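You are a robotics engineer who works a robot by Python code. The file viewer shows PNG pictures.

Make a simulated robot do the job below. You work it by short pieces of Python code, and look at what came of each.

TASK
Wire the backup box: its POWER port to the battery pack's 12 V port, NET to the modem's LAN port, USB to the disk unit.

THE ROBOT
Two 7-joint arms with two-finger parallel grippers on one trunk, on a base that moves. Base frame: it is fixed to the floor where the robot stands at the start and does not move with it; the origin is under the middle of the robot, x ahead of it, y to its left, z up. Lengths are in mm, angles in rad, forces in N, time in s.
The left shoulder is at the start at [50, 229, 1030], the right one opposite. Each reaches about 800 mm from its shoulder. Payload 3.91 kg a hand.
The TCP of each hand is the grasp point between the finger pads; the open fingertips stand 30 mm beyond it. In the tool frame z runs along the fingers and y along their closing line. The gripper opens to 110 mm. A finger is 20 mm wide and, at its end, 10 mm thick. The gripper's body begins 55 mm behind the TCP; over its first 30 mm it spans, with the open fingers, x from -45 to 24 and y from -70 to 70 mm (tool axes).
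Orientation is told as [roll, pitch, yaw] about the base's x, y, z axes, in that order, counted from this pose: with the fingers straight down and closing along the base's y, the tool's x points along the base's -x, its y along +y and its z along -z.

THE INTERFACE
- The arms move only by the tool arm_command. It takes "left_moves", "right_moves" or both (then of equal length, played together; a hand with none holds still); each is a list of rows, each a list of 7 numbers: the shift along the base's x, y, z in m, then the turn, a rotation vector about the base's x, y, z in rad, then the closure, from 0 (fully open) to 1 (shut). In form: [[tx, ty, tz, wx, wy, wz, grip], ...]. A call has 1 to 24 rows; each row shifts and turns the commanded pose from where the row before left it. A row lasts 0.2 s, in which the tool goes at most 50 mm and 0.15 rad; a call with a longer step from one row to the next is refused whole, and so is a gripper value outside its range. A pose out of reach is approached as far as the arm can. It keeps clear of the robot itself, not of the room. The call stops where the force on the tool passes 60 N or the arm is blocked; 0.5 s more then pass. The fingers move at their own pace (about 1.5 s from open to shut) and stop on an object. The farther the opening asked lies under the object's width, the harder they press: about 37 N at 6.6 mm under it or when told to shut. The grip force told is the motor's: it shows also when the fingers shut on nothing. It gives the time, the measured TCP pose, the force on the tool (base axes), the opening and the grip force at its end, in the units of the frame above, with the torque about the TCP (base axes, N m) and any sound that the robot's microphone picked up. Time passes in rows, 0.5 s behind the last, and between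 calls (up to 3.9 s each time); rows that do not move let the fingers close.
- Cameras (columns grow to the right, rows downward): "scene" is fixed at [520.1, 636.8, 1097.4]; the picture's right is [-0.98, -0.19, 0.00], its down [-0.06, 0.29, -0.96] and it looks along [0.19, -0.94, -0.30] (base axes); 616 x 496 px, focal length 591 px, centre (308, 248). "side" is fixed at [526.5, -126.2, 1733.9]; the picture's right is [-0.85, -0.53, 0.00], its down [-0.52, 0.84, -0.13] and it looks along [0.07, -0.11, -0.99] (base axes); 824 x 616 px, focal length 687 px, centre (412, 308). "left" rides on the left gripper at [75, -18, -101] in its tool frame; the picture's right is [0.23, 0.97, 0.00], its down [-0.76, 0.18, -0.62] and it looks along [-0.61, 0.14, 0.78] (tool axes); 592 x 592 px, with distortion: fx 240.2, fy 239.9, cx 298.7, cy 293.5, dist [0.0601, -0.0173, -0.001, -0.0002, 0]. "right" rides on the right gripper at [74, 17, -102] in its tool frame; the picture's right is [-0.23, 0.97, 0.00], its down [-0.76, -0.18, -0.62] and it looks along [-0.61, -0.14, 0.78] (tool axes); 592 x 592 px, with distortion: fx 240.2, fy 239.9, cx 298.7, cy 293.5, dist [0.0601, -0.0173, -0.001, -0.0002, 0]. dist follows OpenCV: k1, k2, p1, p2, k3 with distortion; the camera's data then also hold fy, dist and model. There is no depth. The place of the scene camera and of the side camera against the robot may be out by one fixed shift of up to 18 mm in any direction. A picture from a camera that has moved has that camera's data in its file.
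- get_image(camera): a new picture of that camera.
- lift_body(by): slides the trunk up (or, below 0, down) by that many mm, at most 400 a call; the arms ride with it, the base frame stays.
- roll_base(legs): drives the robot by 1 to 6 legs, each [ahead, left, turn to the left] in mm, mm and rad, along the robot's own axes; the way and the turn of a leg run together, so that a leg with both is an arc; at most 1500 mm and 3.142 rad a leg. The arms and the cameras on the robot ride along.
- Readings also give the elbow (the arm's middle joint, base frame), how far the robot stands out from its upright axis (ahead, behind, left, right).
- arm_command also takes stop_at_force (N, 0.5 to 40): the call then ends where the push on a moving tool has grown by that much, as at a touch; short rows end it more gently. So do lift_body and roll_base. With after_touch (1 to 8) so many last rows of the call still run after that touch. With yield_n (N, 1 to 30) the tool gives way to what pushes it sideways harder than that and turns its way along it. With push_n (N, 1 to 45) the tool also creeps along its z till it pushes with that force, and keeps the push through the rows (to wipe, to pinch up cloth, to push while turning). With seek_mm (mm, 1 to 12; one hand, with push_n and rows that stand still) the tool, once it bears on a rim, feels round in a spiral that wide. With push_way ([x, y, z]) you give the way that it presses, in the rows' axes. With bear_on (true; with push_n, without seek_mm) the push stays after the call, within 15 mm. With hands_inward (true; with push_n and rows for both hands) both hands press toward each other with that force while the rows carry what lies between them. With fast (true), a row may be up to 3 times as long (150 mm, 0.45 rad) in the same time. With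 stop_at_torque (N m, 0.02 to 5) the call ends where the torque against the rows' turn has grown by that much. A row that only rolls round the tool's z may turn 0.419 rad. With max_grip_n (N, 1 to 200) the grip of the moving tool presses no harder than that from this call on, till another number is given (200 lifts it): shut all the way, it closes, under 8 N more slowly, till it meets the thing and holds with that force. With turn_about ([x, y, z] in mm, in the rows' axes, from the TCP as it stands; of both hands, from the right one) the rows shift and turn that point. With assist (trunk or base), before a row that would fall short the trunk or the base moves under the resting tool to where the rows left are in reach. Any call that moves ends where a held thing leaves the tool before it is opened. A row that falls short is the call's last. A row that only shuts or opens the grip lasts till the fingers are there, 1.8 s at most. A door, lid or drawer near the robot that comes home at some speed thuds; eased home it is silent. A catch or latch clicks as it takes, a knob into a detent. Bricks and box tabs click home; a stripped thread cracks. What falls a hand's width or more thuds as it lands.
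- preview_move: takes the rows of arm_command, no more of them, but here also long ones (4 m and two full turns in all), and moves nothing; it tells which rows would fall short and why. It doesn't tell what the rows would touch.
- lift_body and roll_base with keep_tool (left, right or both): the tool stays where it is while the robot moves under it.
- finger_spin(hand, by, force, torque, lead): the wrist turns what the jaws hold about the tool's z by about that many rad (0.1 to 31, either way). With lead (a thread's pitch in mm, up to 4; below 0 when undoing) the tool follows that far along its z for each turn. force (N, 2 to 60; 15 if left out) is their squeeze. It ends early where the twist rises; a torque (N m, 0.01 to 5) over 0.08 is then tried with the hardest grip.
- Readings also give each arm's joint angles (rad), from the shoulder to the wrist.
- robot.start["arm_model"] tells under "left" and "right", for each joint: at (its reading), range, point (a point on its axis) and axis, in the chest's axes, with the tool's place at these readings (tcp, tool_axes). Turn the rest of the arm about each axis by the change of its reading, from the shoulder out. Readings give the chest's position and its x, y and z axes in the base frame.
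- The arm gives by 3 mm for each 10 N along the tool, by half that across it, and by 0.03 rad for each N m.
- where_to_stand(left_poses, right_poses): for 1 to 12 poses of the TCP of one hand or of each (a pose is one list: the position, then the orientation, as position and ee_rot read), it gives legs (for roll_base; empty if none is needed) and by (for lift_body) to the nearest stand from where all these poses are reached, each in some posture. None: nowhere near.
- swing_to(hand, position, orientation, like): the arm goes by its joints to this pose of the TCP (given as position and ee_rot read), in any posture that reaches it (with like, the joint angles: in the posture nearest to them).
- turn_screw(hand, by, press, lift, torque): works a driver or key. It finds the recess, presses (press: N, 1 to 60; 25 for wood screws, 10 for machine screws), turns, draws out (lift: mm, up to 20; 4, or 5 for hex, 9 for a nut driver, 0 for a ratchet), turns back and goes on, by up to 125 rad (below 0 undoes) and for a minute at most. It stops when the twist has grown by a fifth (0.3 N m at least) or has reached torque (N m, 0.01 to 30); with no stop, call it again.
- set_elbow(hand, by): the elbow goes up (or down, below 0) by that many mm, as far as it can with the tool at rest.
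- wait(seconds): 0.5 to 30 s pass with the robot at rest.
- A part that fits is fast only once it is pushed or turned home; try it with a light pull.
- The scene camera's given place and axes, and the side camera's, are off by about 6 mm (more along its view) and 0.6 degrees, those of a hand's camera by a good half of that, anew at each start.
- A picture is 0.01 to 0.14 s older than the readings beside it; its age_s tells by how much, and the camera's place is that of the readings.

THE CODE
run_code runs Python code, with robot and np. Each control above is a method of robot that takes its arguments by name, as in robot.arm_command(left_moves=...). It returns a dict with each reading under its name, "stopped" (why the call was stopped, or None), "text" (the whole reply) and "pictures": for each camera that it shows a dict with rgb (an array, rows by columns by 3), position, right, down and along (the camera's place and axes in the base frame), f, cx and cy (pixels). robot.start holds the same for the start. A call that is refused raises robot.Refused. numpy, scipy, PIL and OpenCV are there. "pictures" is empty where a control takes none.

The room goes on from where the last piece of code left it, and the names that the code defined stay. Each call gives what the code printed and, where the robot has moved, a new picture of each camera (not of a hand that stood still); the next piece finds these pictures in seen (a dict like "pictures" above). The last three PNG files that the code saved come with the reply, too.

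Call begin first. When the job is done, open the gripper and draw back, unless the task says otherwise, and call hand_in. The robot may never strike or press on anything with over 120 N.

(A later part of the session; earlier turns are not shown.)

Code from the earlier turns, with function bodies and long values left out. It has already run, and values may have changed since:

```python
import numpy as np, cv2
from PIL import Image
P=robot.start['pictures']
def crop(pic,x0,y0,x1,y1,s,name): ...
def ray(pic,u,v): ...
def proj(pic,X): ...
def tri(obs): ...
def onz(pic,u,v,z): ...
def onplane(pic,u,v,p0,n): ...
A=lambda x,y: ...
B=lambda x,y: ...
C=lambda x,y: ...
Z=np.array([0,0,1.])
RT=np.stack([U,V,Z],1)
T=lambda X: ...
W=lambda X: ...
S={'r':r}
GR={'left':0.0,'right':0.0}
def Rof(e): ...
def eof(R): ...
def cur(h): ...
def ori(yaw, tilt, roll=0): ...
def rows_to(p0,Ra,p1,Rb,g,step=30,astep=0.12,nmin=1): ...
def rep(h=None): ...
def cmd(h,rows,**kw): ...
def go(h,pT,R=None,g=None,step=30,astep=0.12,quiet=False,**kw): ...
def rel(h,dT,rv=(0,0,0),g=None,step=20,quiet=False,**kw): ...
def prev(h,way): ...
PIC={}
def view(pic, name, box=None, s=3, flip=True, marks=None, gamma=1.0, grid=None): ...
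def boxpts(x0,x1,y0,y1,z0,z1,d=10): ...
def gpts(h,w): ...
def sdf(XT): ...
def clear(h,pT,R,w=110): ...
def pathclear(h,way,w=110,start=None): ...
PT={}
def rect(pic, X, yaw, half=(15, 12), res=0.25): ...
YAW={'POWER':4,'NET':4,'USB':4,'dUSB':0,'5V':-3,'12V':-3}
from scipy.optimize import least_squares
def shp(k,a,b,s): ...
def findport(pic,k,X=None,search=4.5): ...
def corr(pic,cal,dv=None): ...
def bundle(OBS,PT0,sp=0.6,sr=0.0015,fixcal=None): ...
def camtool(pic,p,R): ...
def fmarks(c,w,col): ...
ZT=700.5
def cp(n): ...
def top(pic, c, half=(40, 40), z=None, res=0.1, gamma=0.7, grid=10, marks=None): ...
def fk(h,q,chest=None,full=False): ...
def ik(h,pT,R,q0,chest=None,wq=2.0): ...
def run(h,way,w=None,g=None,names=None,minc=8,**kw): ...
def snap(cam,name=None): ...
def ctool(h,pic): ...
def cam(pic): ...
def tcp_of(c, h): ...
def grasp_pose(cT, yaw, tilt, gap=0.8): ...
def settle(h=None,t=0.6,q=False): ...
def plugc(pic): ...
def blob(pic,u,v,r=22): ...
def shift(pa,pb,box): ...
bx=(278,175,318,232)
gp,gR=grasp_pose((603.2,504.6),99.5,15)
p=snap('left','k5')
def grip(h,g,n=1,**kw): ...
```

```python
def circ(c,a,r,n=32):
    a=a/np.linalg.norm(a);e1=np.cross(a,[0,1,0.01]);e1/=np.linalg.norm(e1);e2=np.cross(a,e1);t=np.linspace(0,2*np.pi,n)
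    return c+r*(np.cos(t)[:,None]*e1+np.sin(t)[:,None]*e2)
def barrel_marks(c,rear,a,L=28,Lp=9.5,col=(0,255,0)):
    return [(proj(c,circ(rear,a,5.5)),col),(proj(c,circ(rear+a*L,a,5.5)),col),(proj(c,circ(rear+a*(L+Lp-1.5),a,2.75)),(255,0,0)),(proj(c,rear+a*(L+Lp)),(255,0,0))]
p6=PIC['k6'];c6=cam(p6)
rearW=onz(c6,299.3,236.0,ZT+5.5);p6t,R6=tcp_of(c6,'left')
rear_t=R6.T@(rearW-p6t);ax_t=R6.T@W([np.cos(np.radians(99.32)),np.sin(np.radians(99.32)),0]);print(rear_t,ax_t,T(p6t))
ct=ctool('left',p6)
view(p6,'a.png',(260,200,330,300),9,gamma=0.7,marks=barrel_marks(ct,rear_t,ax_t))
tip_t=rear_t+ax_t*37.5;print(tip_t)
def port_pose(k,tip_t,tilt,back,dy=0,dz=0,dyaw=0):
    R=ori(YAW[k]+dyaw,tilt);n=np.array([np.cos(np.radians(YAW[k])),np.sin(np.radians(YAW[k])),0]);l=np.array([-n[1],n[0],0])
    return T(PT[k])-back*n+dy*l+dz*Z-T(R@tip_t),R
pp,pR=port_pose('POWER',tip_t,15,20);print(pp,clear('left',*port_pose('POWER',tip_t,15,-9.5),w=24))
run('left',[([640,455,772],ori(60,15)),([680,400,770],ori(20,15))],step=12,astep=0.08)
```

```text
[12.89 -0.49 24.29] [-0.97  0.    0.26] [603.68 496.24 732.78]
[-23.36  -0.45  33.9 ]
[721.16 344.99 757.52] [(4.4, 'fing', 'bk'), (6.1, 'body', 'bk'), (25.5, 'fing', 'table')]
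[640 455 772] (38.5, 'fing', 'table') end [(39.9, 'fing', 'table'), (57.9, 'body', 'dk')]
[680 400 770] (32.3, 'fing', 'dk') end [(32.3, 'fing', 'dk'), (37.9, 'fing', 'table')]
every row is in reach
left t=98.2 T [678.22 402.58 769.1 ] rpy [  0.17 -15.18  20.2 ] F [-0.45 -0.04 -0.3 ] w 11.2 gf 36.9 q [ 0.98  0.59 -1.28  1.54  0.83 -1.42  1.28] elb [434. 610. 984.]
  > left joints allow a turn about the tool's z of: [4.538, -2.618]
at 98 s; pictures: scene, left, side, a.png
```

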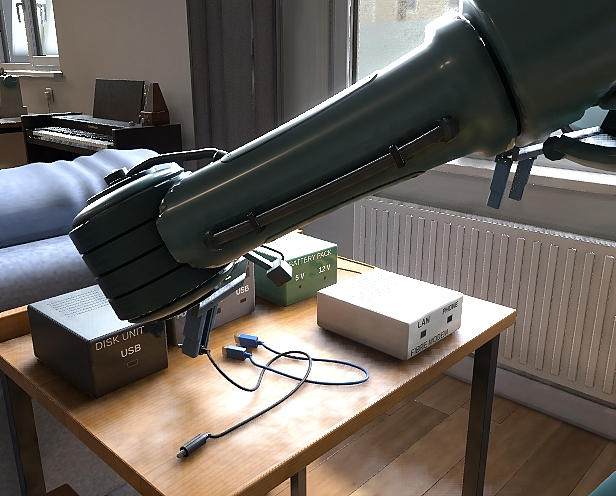

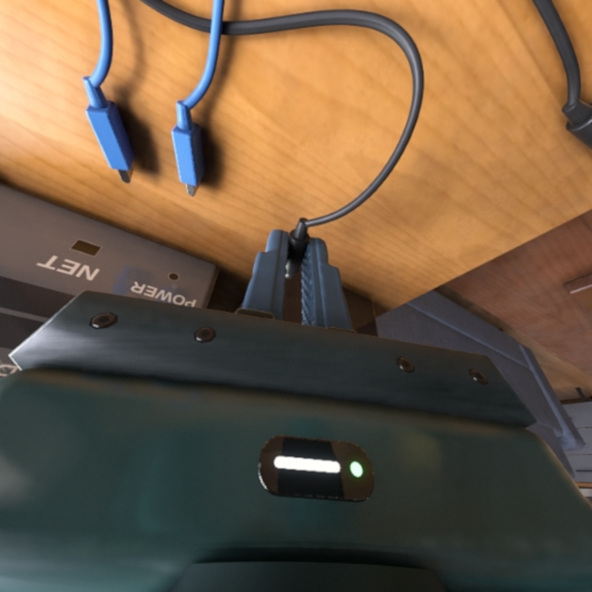

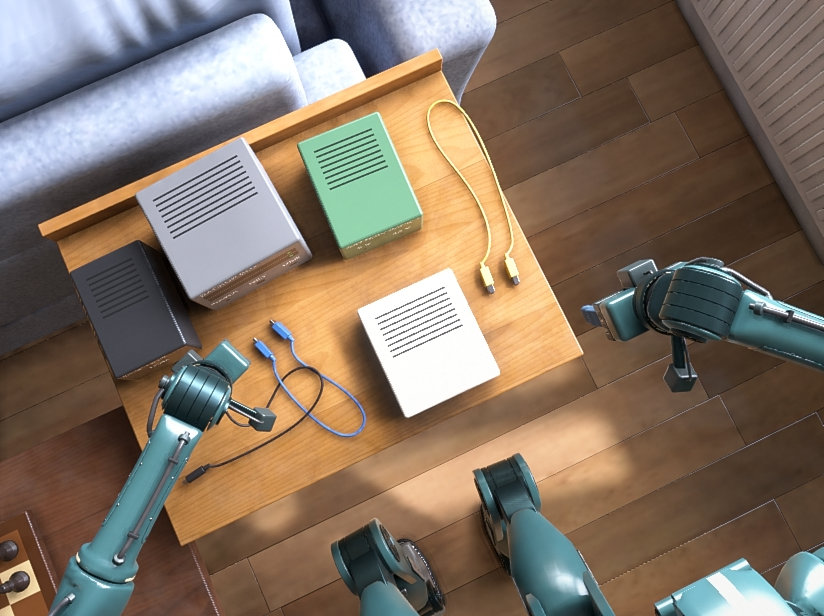

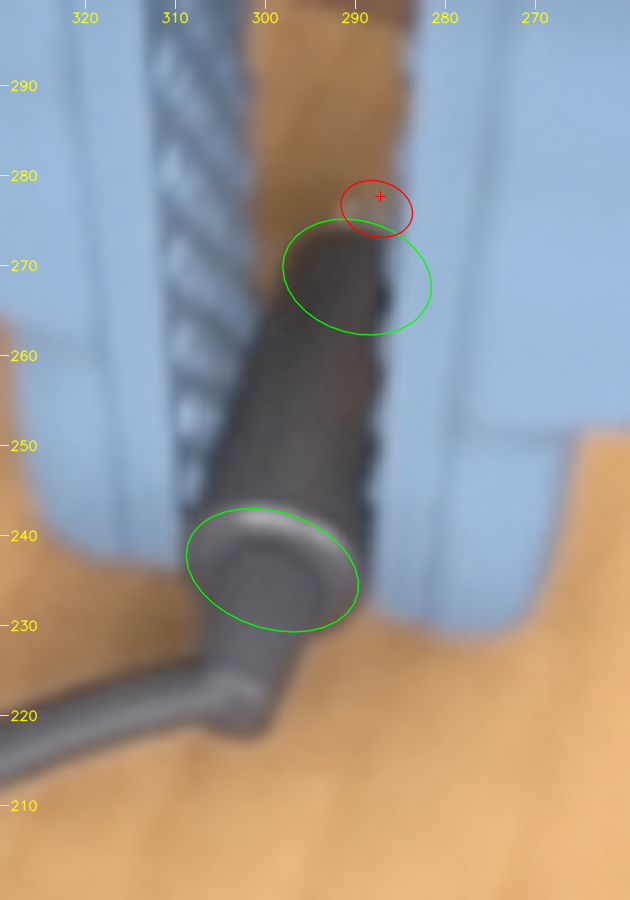

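```python
def refine(pic,keys,thr=0.88,verbose=True):
    c=cam(pic);obs=[]
    for k in keys:
        uv0=proj(c,PT[k])
        if not(10<uv0[0]<582 and 10<uv0[1]<400): continue
        uv,cc,ab=findport(c,k,search=3.5)
        if verbose: print('  ',k,'ncc %.2f'%cc,'off',np.array(ab))
        if cc>thr: obs.append((k,uv))
    z6=np.zeros(6)
    def f(d): 
        q=corr(c,z6,d);return np.concatenate([(proj(q,PT[k])-uv)/0.25 for k,uv in obs]+[d/np.array([.7]*3+[.002]*3)])
    s=least_squares(f,z6);q=corr(c,z6,s.x)
    if verbose: print('   pose shift',T(s.x[:3]),np.degrees(s.x[3:]),'res',s.fun[:-6]*.25)
    return q
def port_err(pic,k,tip_t,keys,ax_t=None,verbose=True):
    q=refine(pic,keys,verbose=verbose);p,R=tcp_of(q,pic['hand'])
    n=np.array([np.cos(np.radians(YAW[k])),np.sin(np.radians(YAW[k])),0]);l=np.array([-n[1],n[0],0])
    d=T(p+R@tip_t-PT[k]);e=np.array([d@n,d@l,d[2]])
    s='tip rel port (fwd,left,up): %s'%e
    if ax_t is not None:
        a=T(R@ax_t);s+=' axis yaw %.2f pitch %.2f'%(np.degrees(np.arcsin(a@l)),np.degrees(np.arcsin(a[2])))
    print(s);return e,q
def pmove(h,k,f=0,l=0,z=0,**kw):
    n=np.array([np.cos(np.radians(YAW[k])),np.sin(np.radians(YAW[k])),0]);ll=np.array([-n[1],n[0],0])
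    return rel(h,f*n+l*ll+z*Z,**kw)
pp,pR=port_pose('POWER',tip_t,15,30)
run('left',[(pp+[0,0,4],pR),port_pose('POWER',tip_t,15,15)],step=8,astep=0.06)
settle(q=True);p=snap('left','p1')
e,q=port_err(p,'POWER',tip_t,['POWER','NET','USB','5V'],ax_t)
view(p,'a.png',(200,200,380,340),6,gamma=0.7,marks=barrel_marks(ct,rear_t,ax_t)+[(proj(q,PT['POWER']),(255,255,0))]);
```

```text
[711.19 344.32 761.52] (28.1, 'fing', 'dk') end [(29.5, 'fing', 'table'), (34.9, 'body', 'bk')]
[726.15 345.33 757.52] (19.4, 'body', 'bk') end [(19.4, 'body', 'bk'), (25.5, 'fing', 'table')]
every row is in reach
left t=101.2 T [726.93 343.51 759.1 ] rpy [  0.11 -15.24   3.87] F [0.25 0.16 0.8 ] w 11.2 gf 36.9 q [ 1.04  0.38 -1.3   1.24  0.87 -1.3   0.94] elb [464. 550. 979.]
  > left joints allow a turn about the tool's z of: [4.014, -2.967]
   POWER ncc 0.54 off [ 0.44 -1.08]
   NET ncc 0.98 off [ 0.24 -0.84]
   USB ncc 0.99 off [-0.07 -0.71]
   pose shift [-0.56  0.31 -0.33] [ 0.    0.02 -0.01] res [ 0.13 -0.08 -0.08  0.03]
tip rel port (fwd,left,up): [-15.73  -0.44   1.13] axis yaw 0.06 pitch 0.35
at 102 s; pictures: scene, left, side, a.png
```

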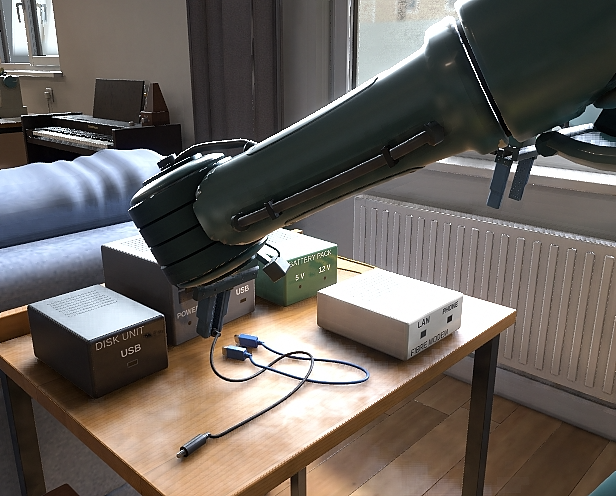

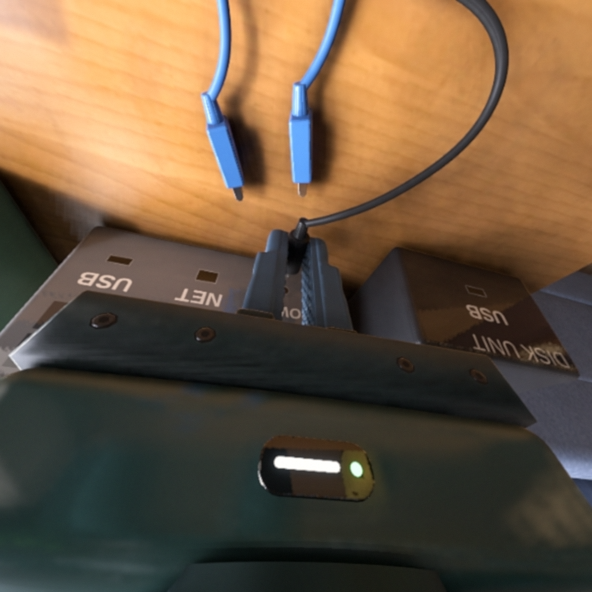

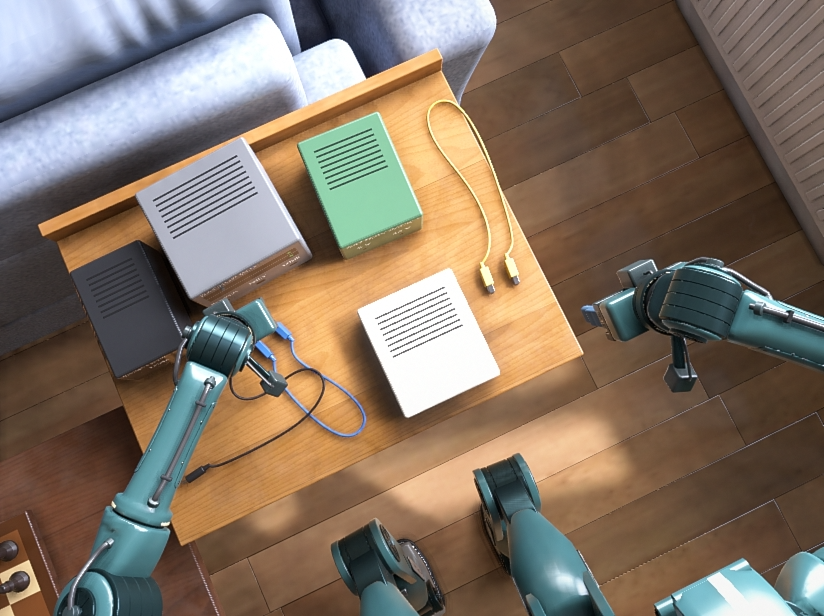

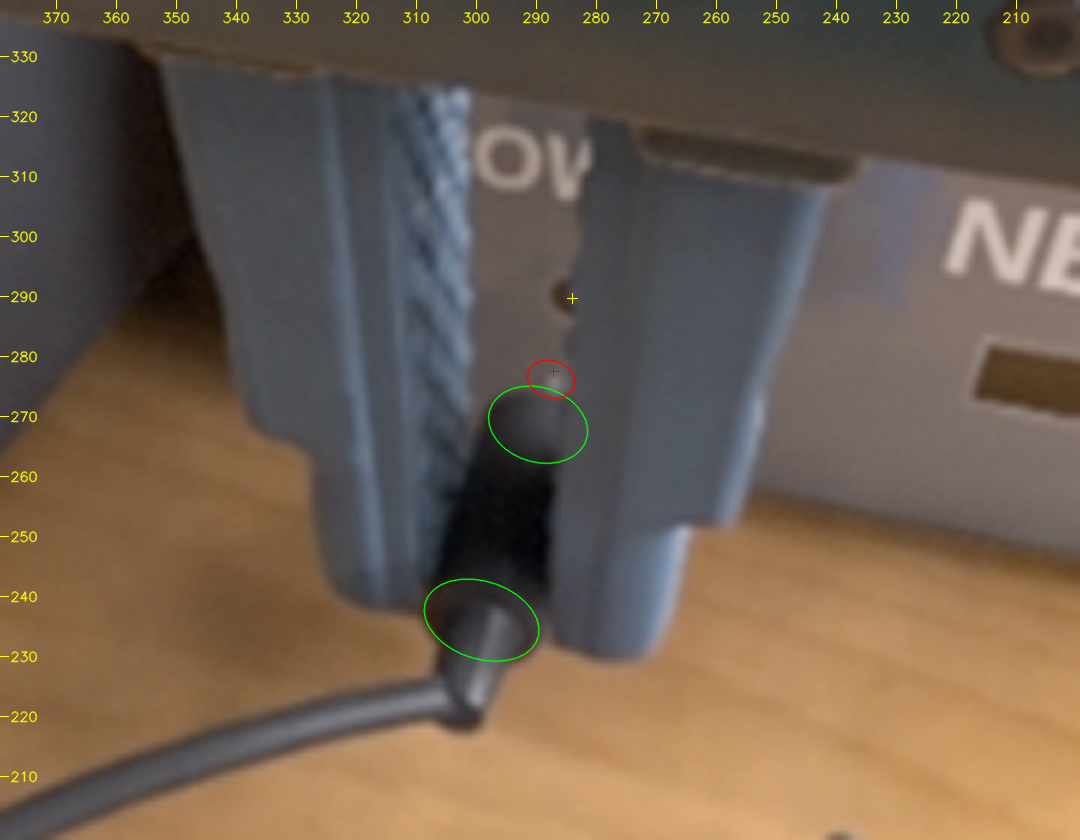

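```python
pmove('left','POWER',11,0.4,-1.1,step=3,quiet=True);settle('left');p=snap('left','p2')
e,q=port_err(p,'POWER',tip_t,['NET','USB','dUSB'],ax_t)
view(p,'a.png',(240,200,340,320),8,gamma=0.7,marks=barrel_marks(ct,rear_t,ax_t)+[(proj(q,PT['POWER']),(255,255,0))]);
```

```text
left t=103.5 T [738.64 344.58 756.7 ] rpy [  0.11 -15.24   3.87] F [ 0.04 -1.39 -1.  ] w 11.2 gf 36.3 q [ 1.05  0.35 -1.29  1.18  0.88 -1.28  0.9 ] elb [467. 541. 985.]
   NET ncc 0.97 off [ 0.19 -0.98]
   USB ncc 0.98 off [-0.4  -0.98]
   dUSB ncc 0.90 off [ 2.55 -1.9 ]
   pose shift [-1.17  0.37 -0.18] [-0.04  0.03  0.03] res [ 0.12  0.08 -0.09 -0.05  0.03 -0.08]
tip rel port (fwd,left,up): [-4.25 -0.65 -0.55] axis yaw 0.12 pitch 0.36
at 103 s; pictures: scene, left, side, a.png
```

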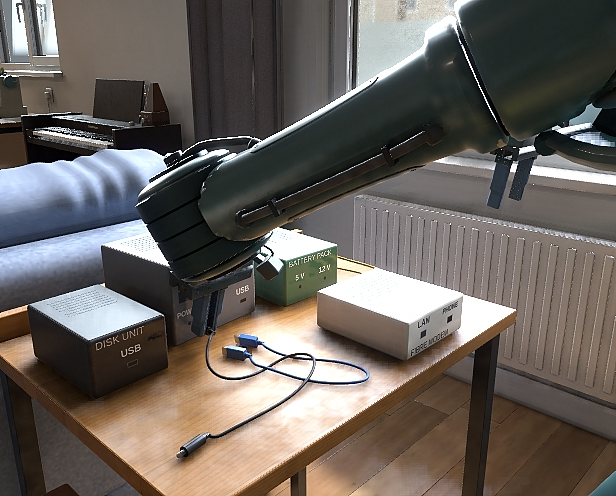

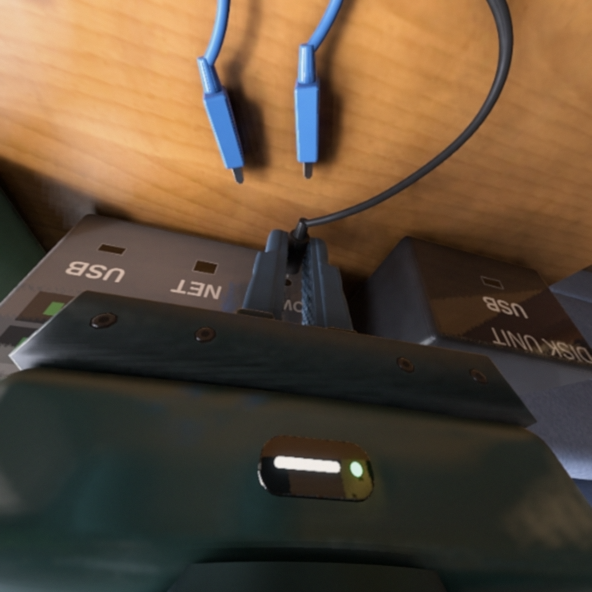

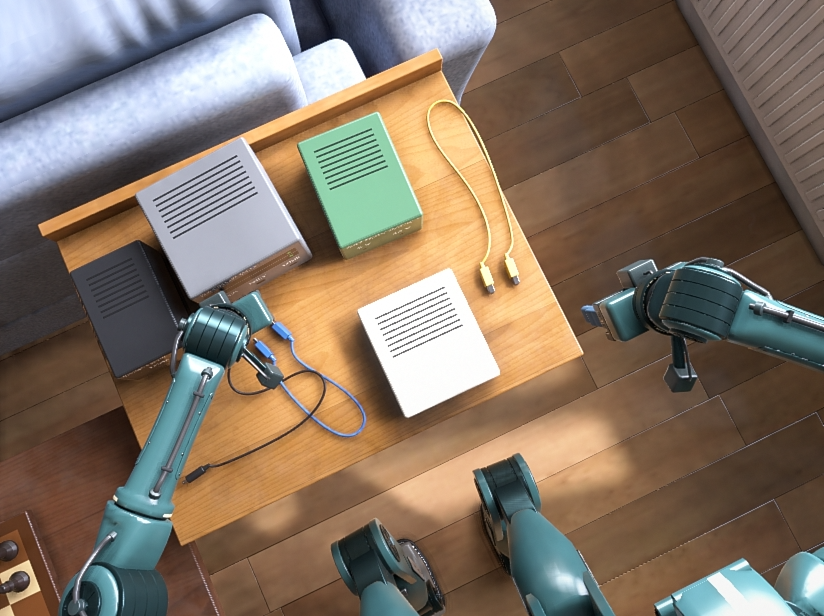

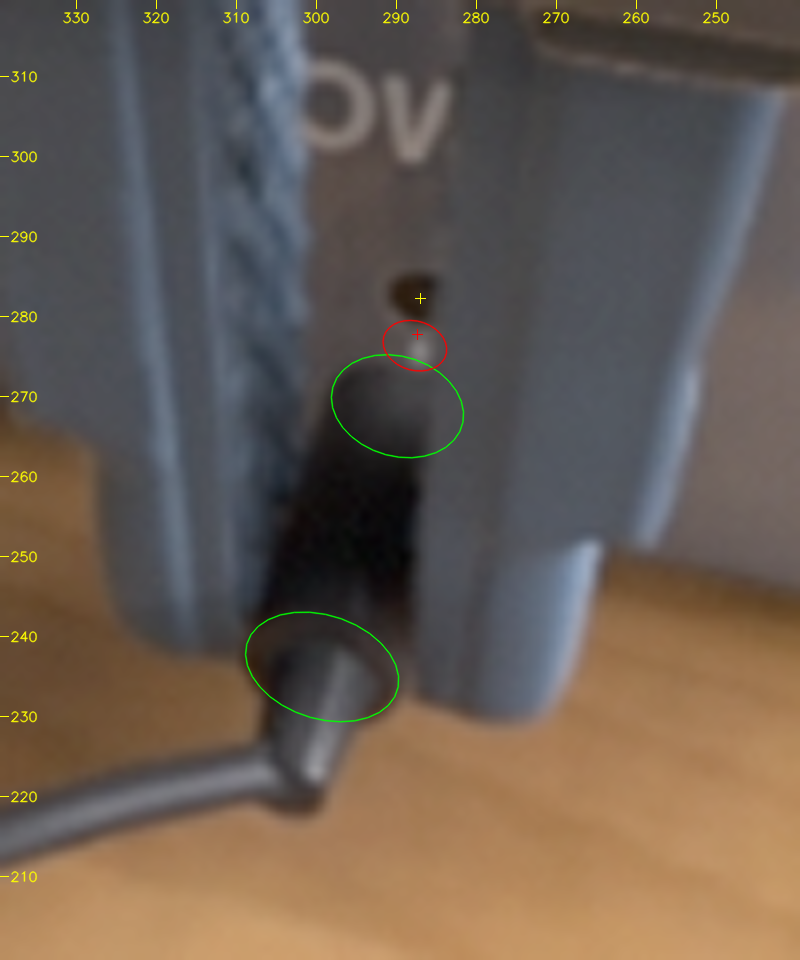

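```python
pmove('left','POWER',1.5,0.6,0.5,quiet=True)
pmove('left','POWER',14,0,0,step=1,stop_at_force=4);settle('left');p=snap('left','p3')
e,q=port_err(p,'POWER',tip_t,['NET','USB','dUSB'],ax_t)
view(p,'a.png',(240,200,340,320),8,gamma=0.7,marks=barrel_marks(ct,rear_t,ax_t)+[(proj(q,PT['POWER']),(255,255,0))]);
```

```text
left t=106.0 T [744.41 345.35 758.2 ] rpy [  0.11 -15.24   3.93] F [-0.54  0.49 -0.6 ] w 11.2 gf 37.3 q [ 1.06  0.34 -1.29  1.13  0.89 -1.28  0.88] elb [470. 532. 986.]
STOPPED: stopped in row 8 (left hand): the force on the tool changed by as much as was asked; the commanded pose now lies on the row's line, as far along as the tool got
  > left joints allow a turn about the tool's z of: [4.014, -2.793]
  > stopped in row 8 (left hand): the force on the tool changed by as much as was asked; the commanded pose now lies on the row's line, as far along as the tool got
left t=106.6 T [744.41 345.35 758.2 ] rpy [  0.11 -15.24   3.93] F [-0.26  0.42  0.  ] w 11.2 gf 36.7 q [ 1.06  0.34 -1.29  1.13  0.89 -1.28  0.88] elb [470. 532. 986.]
   NET ncc 0.97 off [ 0.03 -0.54]
   USB ncc 0.98 off [-0.32 -0.53]
   dUSB ncc 0.90 off [ 1.36 -1.21]
   pose shift [-0.61  0.13 -0.14] [-0.04  0.02  0.02] res [ 0.09  0.07 -0.06 -0.03  0.01 -0.07]
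tip rel port (fwd,left,up): [ 3.23 -0.41  0.69] axis yaw 0.16 pitch 0.39
at 107 s; pictures: scene, left, side, a.png
```

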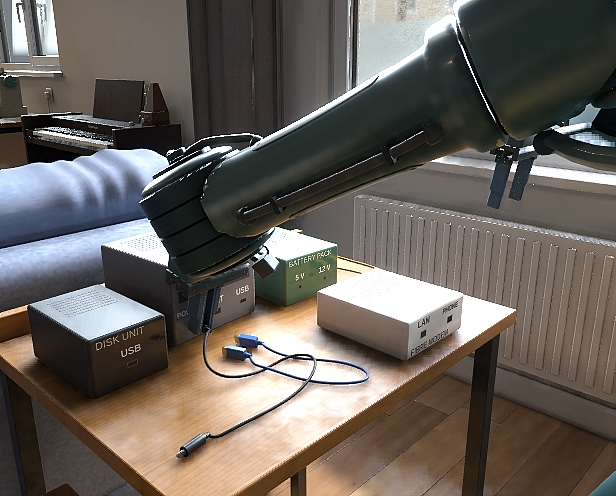

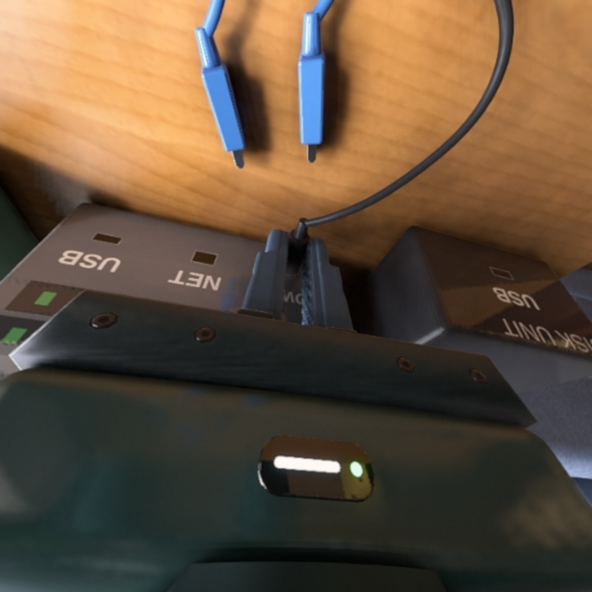

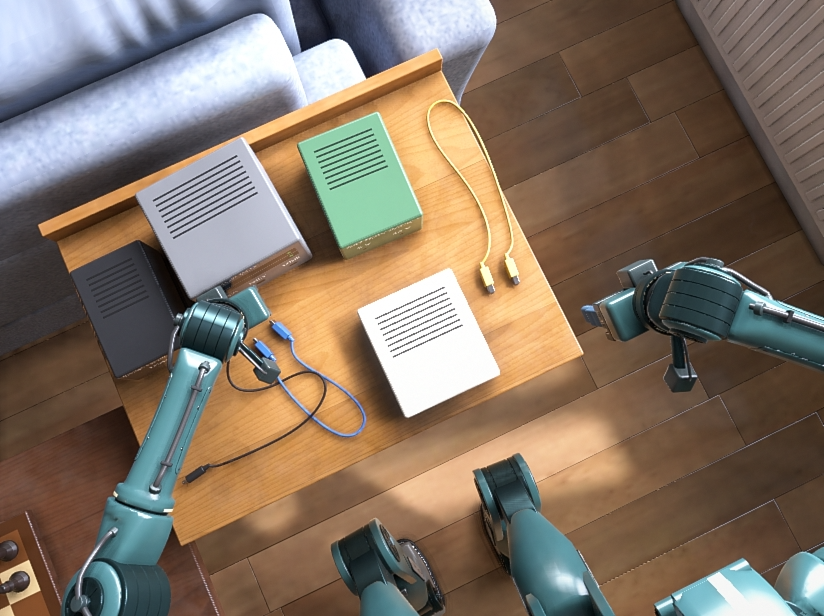

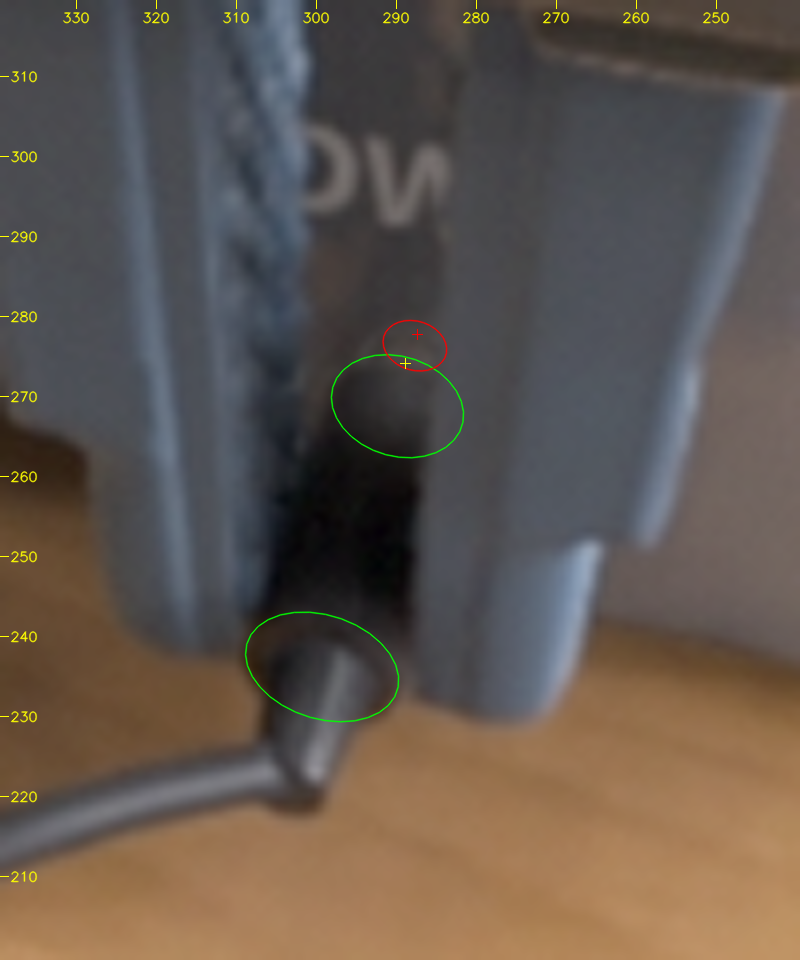

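```python
def extra(r): return [l for l in r['text'].split('\n') if not l.startswith(('time','left_','right_','trunk travel','robot x','stands out','chest','left joints','right joints'))]
def push_steps(h,k,tip_t,keys,n,d=0.7,fmax=15):
    nn=np.array([np.cos(np.radians(YAW[k])),np.sin(np.radians(YAW[k])),0]);l=np.array([-nn[1],nn[0],0])
    for i in range(n):
        dp=W(nn*d)/1000
        r=cmd(h,[list(map(float,dp))+[0,0,0,GR[h]]]+[[0,0,0,0,0,0,GR[h]]]*3)
        F=T(r[h+'_force']);F=np.array([F@nn,F@l,F[2]]);p=snap(h);pt_,R=tcp_of(cam(p),h)
        print(i,'F',F,'tcp-depth %.1f'%(T(pt_+R@tip_t-PT[k])@nn),extra(r),end=' | ')
        e,q=port_err(p,k,tip_t,keys,verbose=False)
        if r['stopped'] or abs(F[0])>fmax or np.linalg.norm(F)>fmax+6: break
    return p
p=push_steps('left','POWER',tip_t,['NET','USB'],9,0.7,12)
view(p,'a.png',(240,200,340,320),8,gamma=0.6,marks=barrel_marks(ct,rear_t,ax_t));
```

```text
0 F [ 0.27 -1.56  0.  ] tcp-depth 3.3 [] | tip rel port (fwd,left,up): [ 2.85 -0.29  0.78]
1 F [-2.46 -1.77  0.6 ] tcp-depth 2.7 [] | tip rel port (fwd,left,up): [ 2.7  -0.21  0.85]
2 F [-3.22 -0.13  0.6 ] tcp-depth 2.6 [] | tip rel port (fwd,left,up): [ 2.79 -0.29  0.82]
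3 F [-3.96 -0.64  0.1 ] tcp-depth 2.6 [] | tip rel port (fwd,left,up): [ 2.83 -0.3   0.86]
4 F [-5.38  0.52  1.4 ] tcp-depth 3.5 [] | tip rel port (fwd,left,up): [ 3.65 -0.34  0.73]
5 F [-5.23 -0.19  2.7 ] tcp-depth 4.0 [] | tip rel port (fwd,left,up): [ 4.04 -0.33  0.88]
6 F [-4.95 -0.72  0.8 ] tcp-depth 4.7 [] | tip rel port (fwd,left,up): [ 4.14 -0.36  0.99]
7 F [-8.28 -0.    1.1 ] tcp-depth 4.9 [] | tip rel port (fwd,left,up): [ 4.88 -0.36  0.86]
8 F [-8.73  0.21  3.7 ] tcp-depth 5.2 [] | tip rel port (fwd,left,up): [ 5.01 -0.35  0.93]
at 115 s; pictures: scene, side, a.png
```

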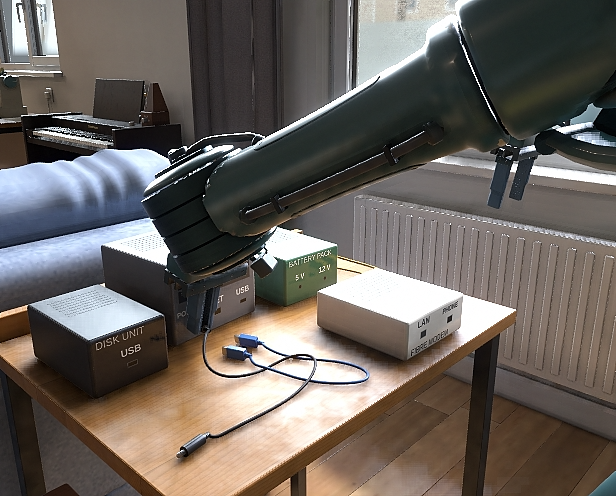

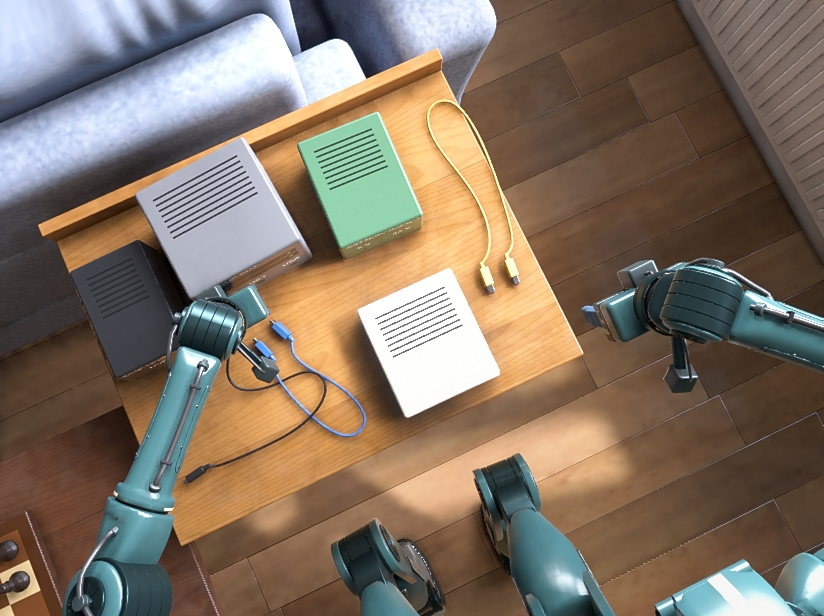

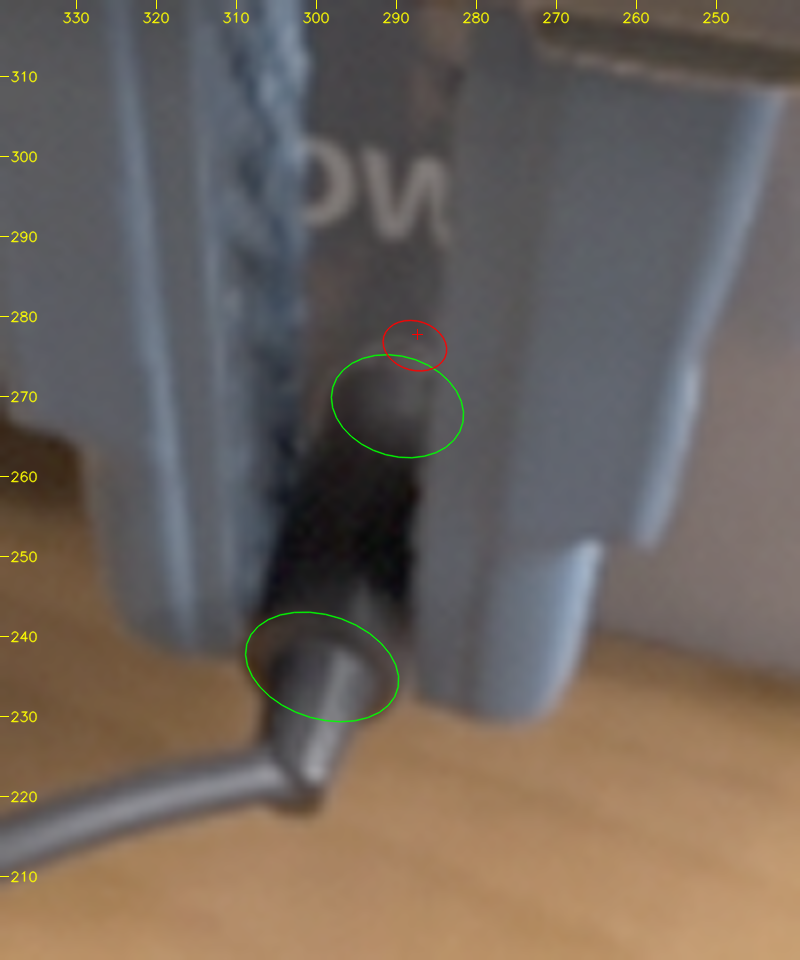

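```python
SB={'bk':(140,135,260,235),'bt':(295,110,400,200),'md':(355,265,470,365),'dk':(70,240,150,335)}
def moved(keys=('bk','bt','md','dk')):
    s=snap('side');o={}
    for k in keys:
        try: o[k]=(shift(P['side'],s,SB[k])*1.33).round(2)
        except Exception as ex: o[k]='?'
    print('device shift mm (side view px axes)',o)
p=push_steps('left','POWER',tip_t,['NET','USB'],8,0.9,17);moved()
view(p,'a.png',(240,200,340,320),8,gamma=0.6,marks=barrel_marks(ct,rear_t,ax_t));
```

```text
0 F [-9.98  0.22  1.5 ] tcp-depth 5.2 [] | tip rel port (fwd,left,up): [ 4.96 -0.34  0.94]
1 F [-11.87   0.57   2.4 ] tcp-depth 4.8 [] | tip rel port (fwd,left,up): [ 5.19 -0.33  0.87]
2 F [-11.54  -0.27   1.8 ] tcp-depth 4.8 [] | tip rel port (fwd,left,up): [ 5.23 -0.32  0.9 ]
3 F [-14.04   1.23   0.9 ] tcp-depth 7.6 [] | tip rel port (fwd,left,up): [ 6.77 -0.41  0.8 ]
4 F [-15.03   1.61   2.5 ] tcp-depth 7.7 [] | tip rel port (fwd,left,up): [ 6.8  -0.39  0.8 ]
5 F [-16.46   3.     1.6 ] tcp-depth 9.2 [] | tip rel port (fwd,left,up): [ 7.86 -0.46  0.65]
6 F [-17.15   2.4    3.6 ] tcp-depth 9.3 [] | tip rel port (fwd,left,up): [ 8.1  -0.49  0.66]
device shift mm (side view px axes) {'bk': array([-0.63, -0.98]), 'bt': array([0.01, 0.01]), 'md': array([ 0.04, -0.01]), 'dk': array([-0.01,  0.05])}
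at 121 s; pictures: scene, left, side, a.png
```

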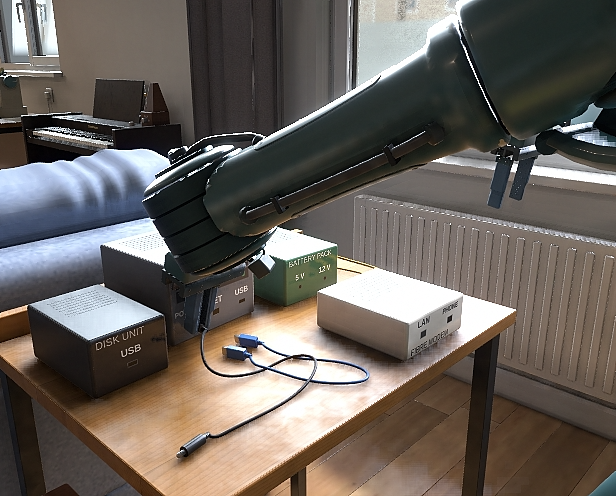

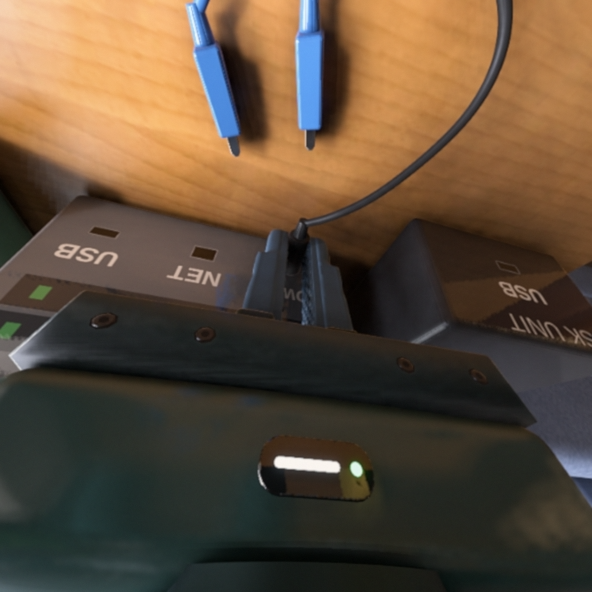

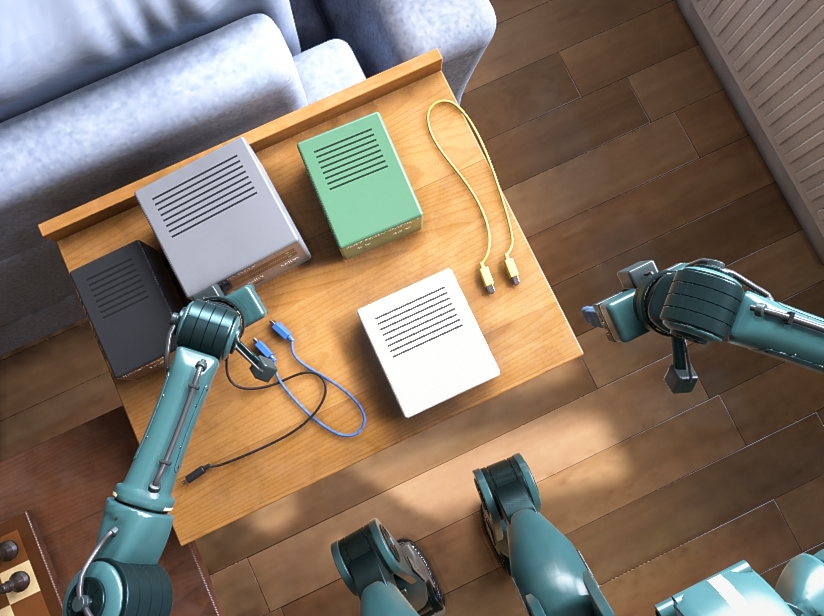

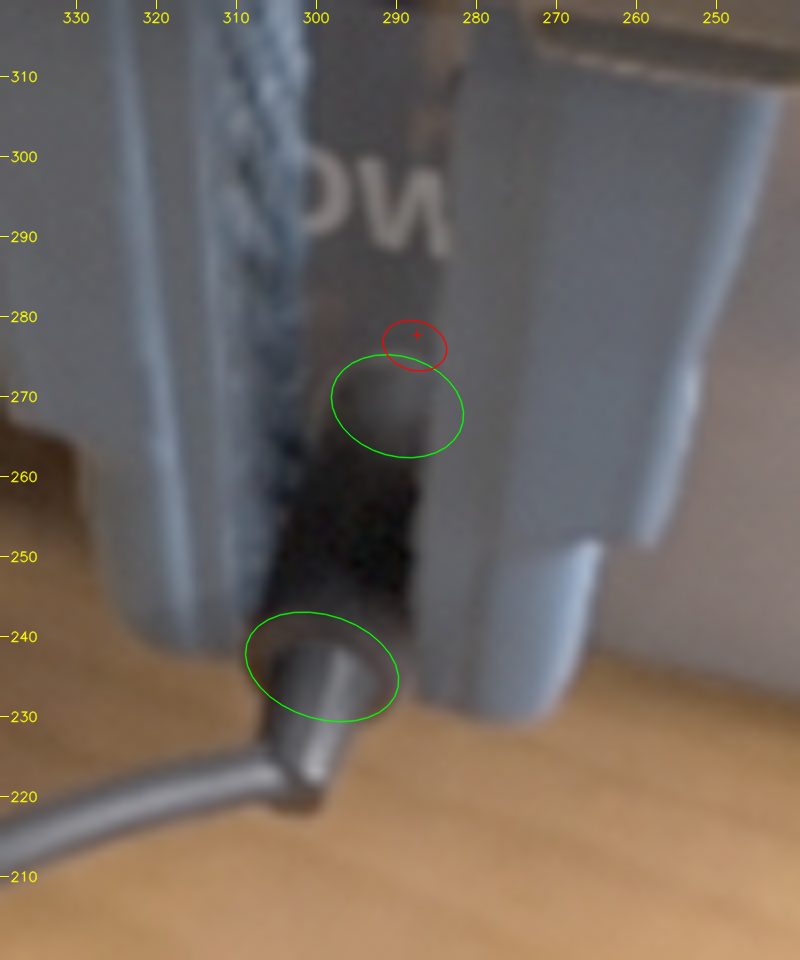

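```python
pmove('left','POWER',-5,0,0,step=1.5,quiet=True);settle('left')
def tip_pose(cT,R,dz=0):
    return np.array(cT,float)+[0,0,dz]-T(R[:,2])*30
def armgap(pR,RR,wR=0,left=None):
    pL,RL=cur('left') if left is None else (W(left[0]),left[1]);a=np.vstack(list(gpts('left',S['r']['left_grip_width']).values()))@RL.T+pL
    b=np.vstack(list(gpts('right',wR).values()))@RR.T+W(pR)
    from scipy.spatial import cKDTree
    return cKDTree(a).query(b)[0].min()
Rh=ori(40,35);ph=tip_pose([850,290,821],Rh,6);print(ph,armgap(ph,Rh),clear('right',ph,Rh,0))
q,e=ik('right',ph,Rh,np.array(S['r']['right_joint angles']));print(q,e)
way=[([660,60,930],ori(20,25)),(ph+[-20,-20,50],Rh),(ph+[0,0,15],Rh)]
print([armgap(*w) for w in way])
run('right',way,w=0,g=1.0)
```

```text
left t=122.7 T [750.36 347.9  757.9 ] rpy [ -0.11 -15.58   3.93] F [-4.36  2.82  2.2 ] w 11.2 gf 37.6 q [ 1.06  0.33 -1.28  1.11  0.89 -1.26  0.86] elb [473. 534. 988.]
[836.82 278.94 851.57] 1.8904828827409002 [(0.3, 'fing', 'bk'), (61.9, 'body', 'bk'), (67.0, 'cam', 'bk')]
[ 1.32 -0.17 -1.4   0.4   1.38 -0.82 -0.18] 0.1
[np.float64(171.64152505476076), np.float64(9.828778211766044), np.float64(3.0633017546650585)]
[660  60 930] (99.0, 'body', 'table') end [(137.6, 'fing', 'md'), (138.2, 'fing', 'bt')]
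[816.82 258.94 901.57] (50.3, 'fing', 'bk') end [(50.3, 'fing', 'bk'), (111.9, 'body', 'bk')]
[836.82 278.94 866.57] (15.3, 'fing', 'bk') end [(15.3, 'fing', 'bk'), (76.9, 'body', 'bk')]
every row is in reach
right t=128.0 T [836.23 277.85 867.  ] rpy [ -0.17 -34.95  40.14] F [-0.54 -0.46  0.7 ] w 0.0 gf 28.3 q [ 1.3  -0.14 -1.26  0.48  1.22 -0.89 -0.13] elb [ 496.   58. 1055.]
  > right joints allow a turn about the tool's z of: [3.142, -2.793]
at 128 s; pictures: scene, right, side
```

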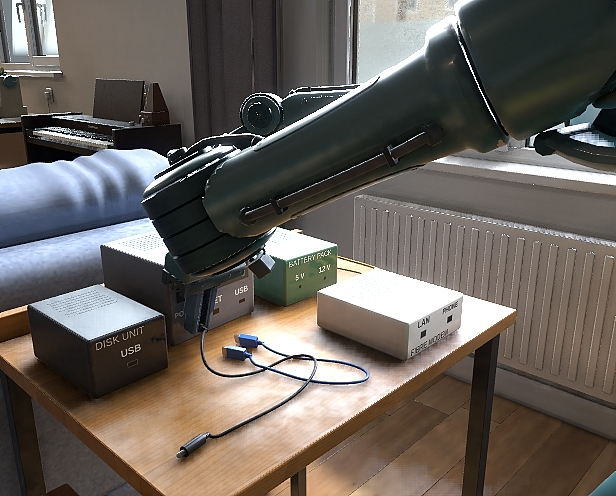

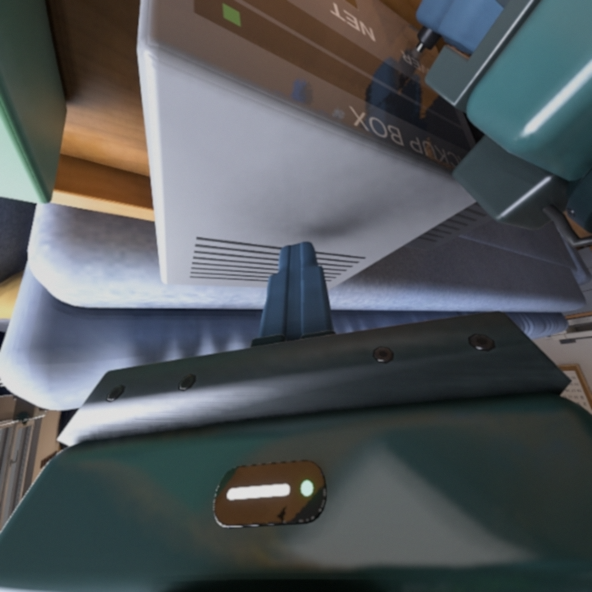

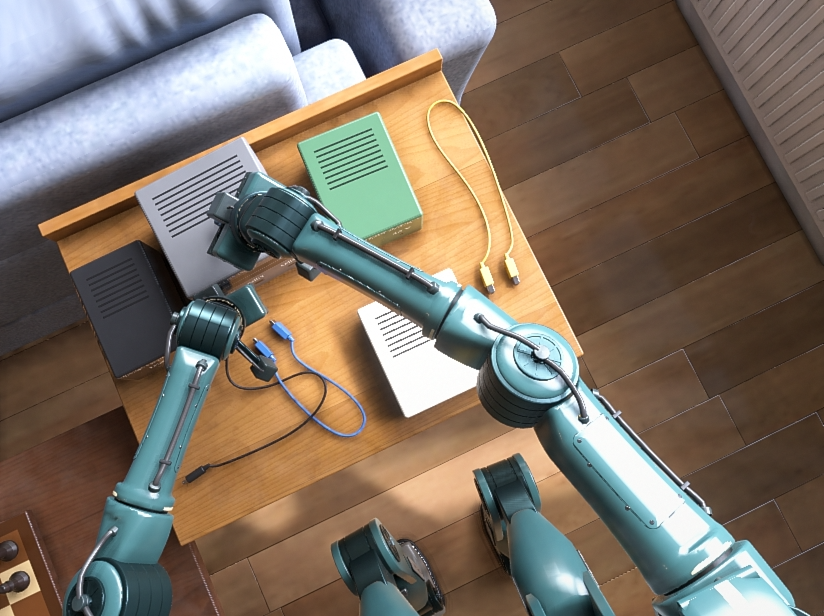

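```python
p=snap('right','rp1');view(p,'a.png',(380,0,480,90),10,gamma=0.6);rep()
rel('right',[6,-6,0],quiet=True)
print('gap model',armgap(T(cur('right')[0])-[0,0,15],Rh))
rel('right',[0,0,-24],step=2,stop_at_force=4);rep('left')
```

```text
left t=128.0 T [750.42 347.81 757.9 ] rpy [ -0.06 -15.58   4.04] F [-4.45  2.41  2.3 ] w 11.2 gf 37.3 q [ 1.06  0.33 -1.28  1.11  0.88 -1.27  0.86] elb [470. 531. 986.]
right t=128.0 T [836.23 277.85 867.  ] rpy [ -0.17 -34.95  40.14] F [-0.54 -0.46  0.7 ] w 0.0 gf 28.3 q [ 1.3  -0.14 -1.26  0.48  1.22 -0.89 -0.13] elb [ 496.   58. 1055.]
  > right joints allow a turn about the tool's z of: [3.142, -2.793]
gap model 7.282649228432681
right t=130.6 T [843.57 271.95 857.9 ] rpy [  0.06 -35.01  40.08] F [ 0.26 -0.42  1.6 ] w 0.0 gf 28.9 q [ 1.3  -0.2  -1.22  0.35  1.24 -0.86 -0.24] elb [ 491.   73. 1057.]
STOPPED: stopped in row 8 (right hand): the force on the tool changed by as much as was asked; the commanded pose now lies on the row's line, as far along as the tool got
  > right joints allow a turn about the tool's z of: [3.316, -2.793]
  > stopped in row 8 (right hand): the force on the tool changed by as much as was asked; the commanded pose now lies on the row's line, as far along as the tool got
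left t=130.6 T [750.42 347.81 757.9 ] rpy [ -0.06 -15.58   4.04] F [-0.16  0.25  1.6 ] w 11.2 gf 37.4 q [ 1.06  0.33 -1.28  1.11  0.88 -1.27  0.86] elb [470. 531. 986.]
STOPPED: stopped in row 8 (right hand): the force on the tool changed by as much as was asked; the commanded pose now lies on the row's line, as far along as the tool got
  > right joints allow a turn about the tool's z of: [3.316, -2.793]
  > stopped in row 8 (right hand): the force on the tool changed by as much as was asked; the commanded pose now lies on the row's line, as far along as the tool got
at 131 s; pictures: scene, right, side, a.png
```

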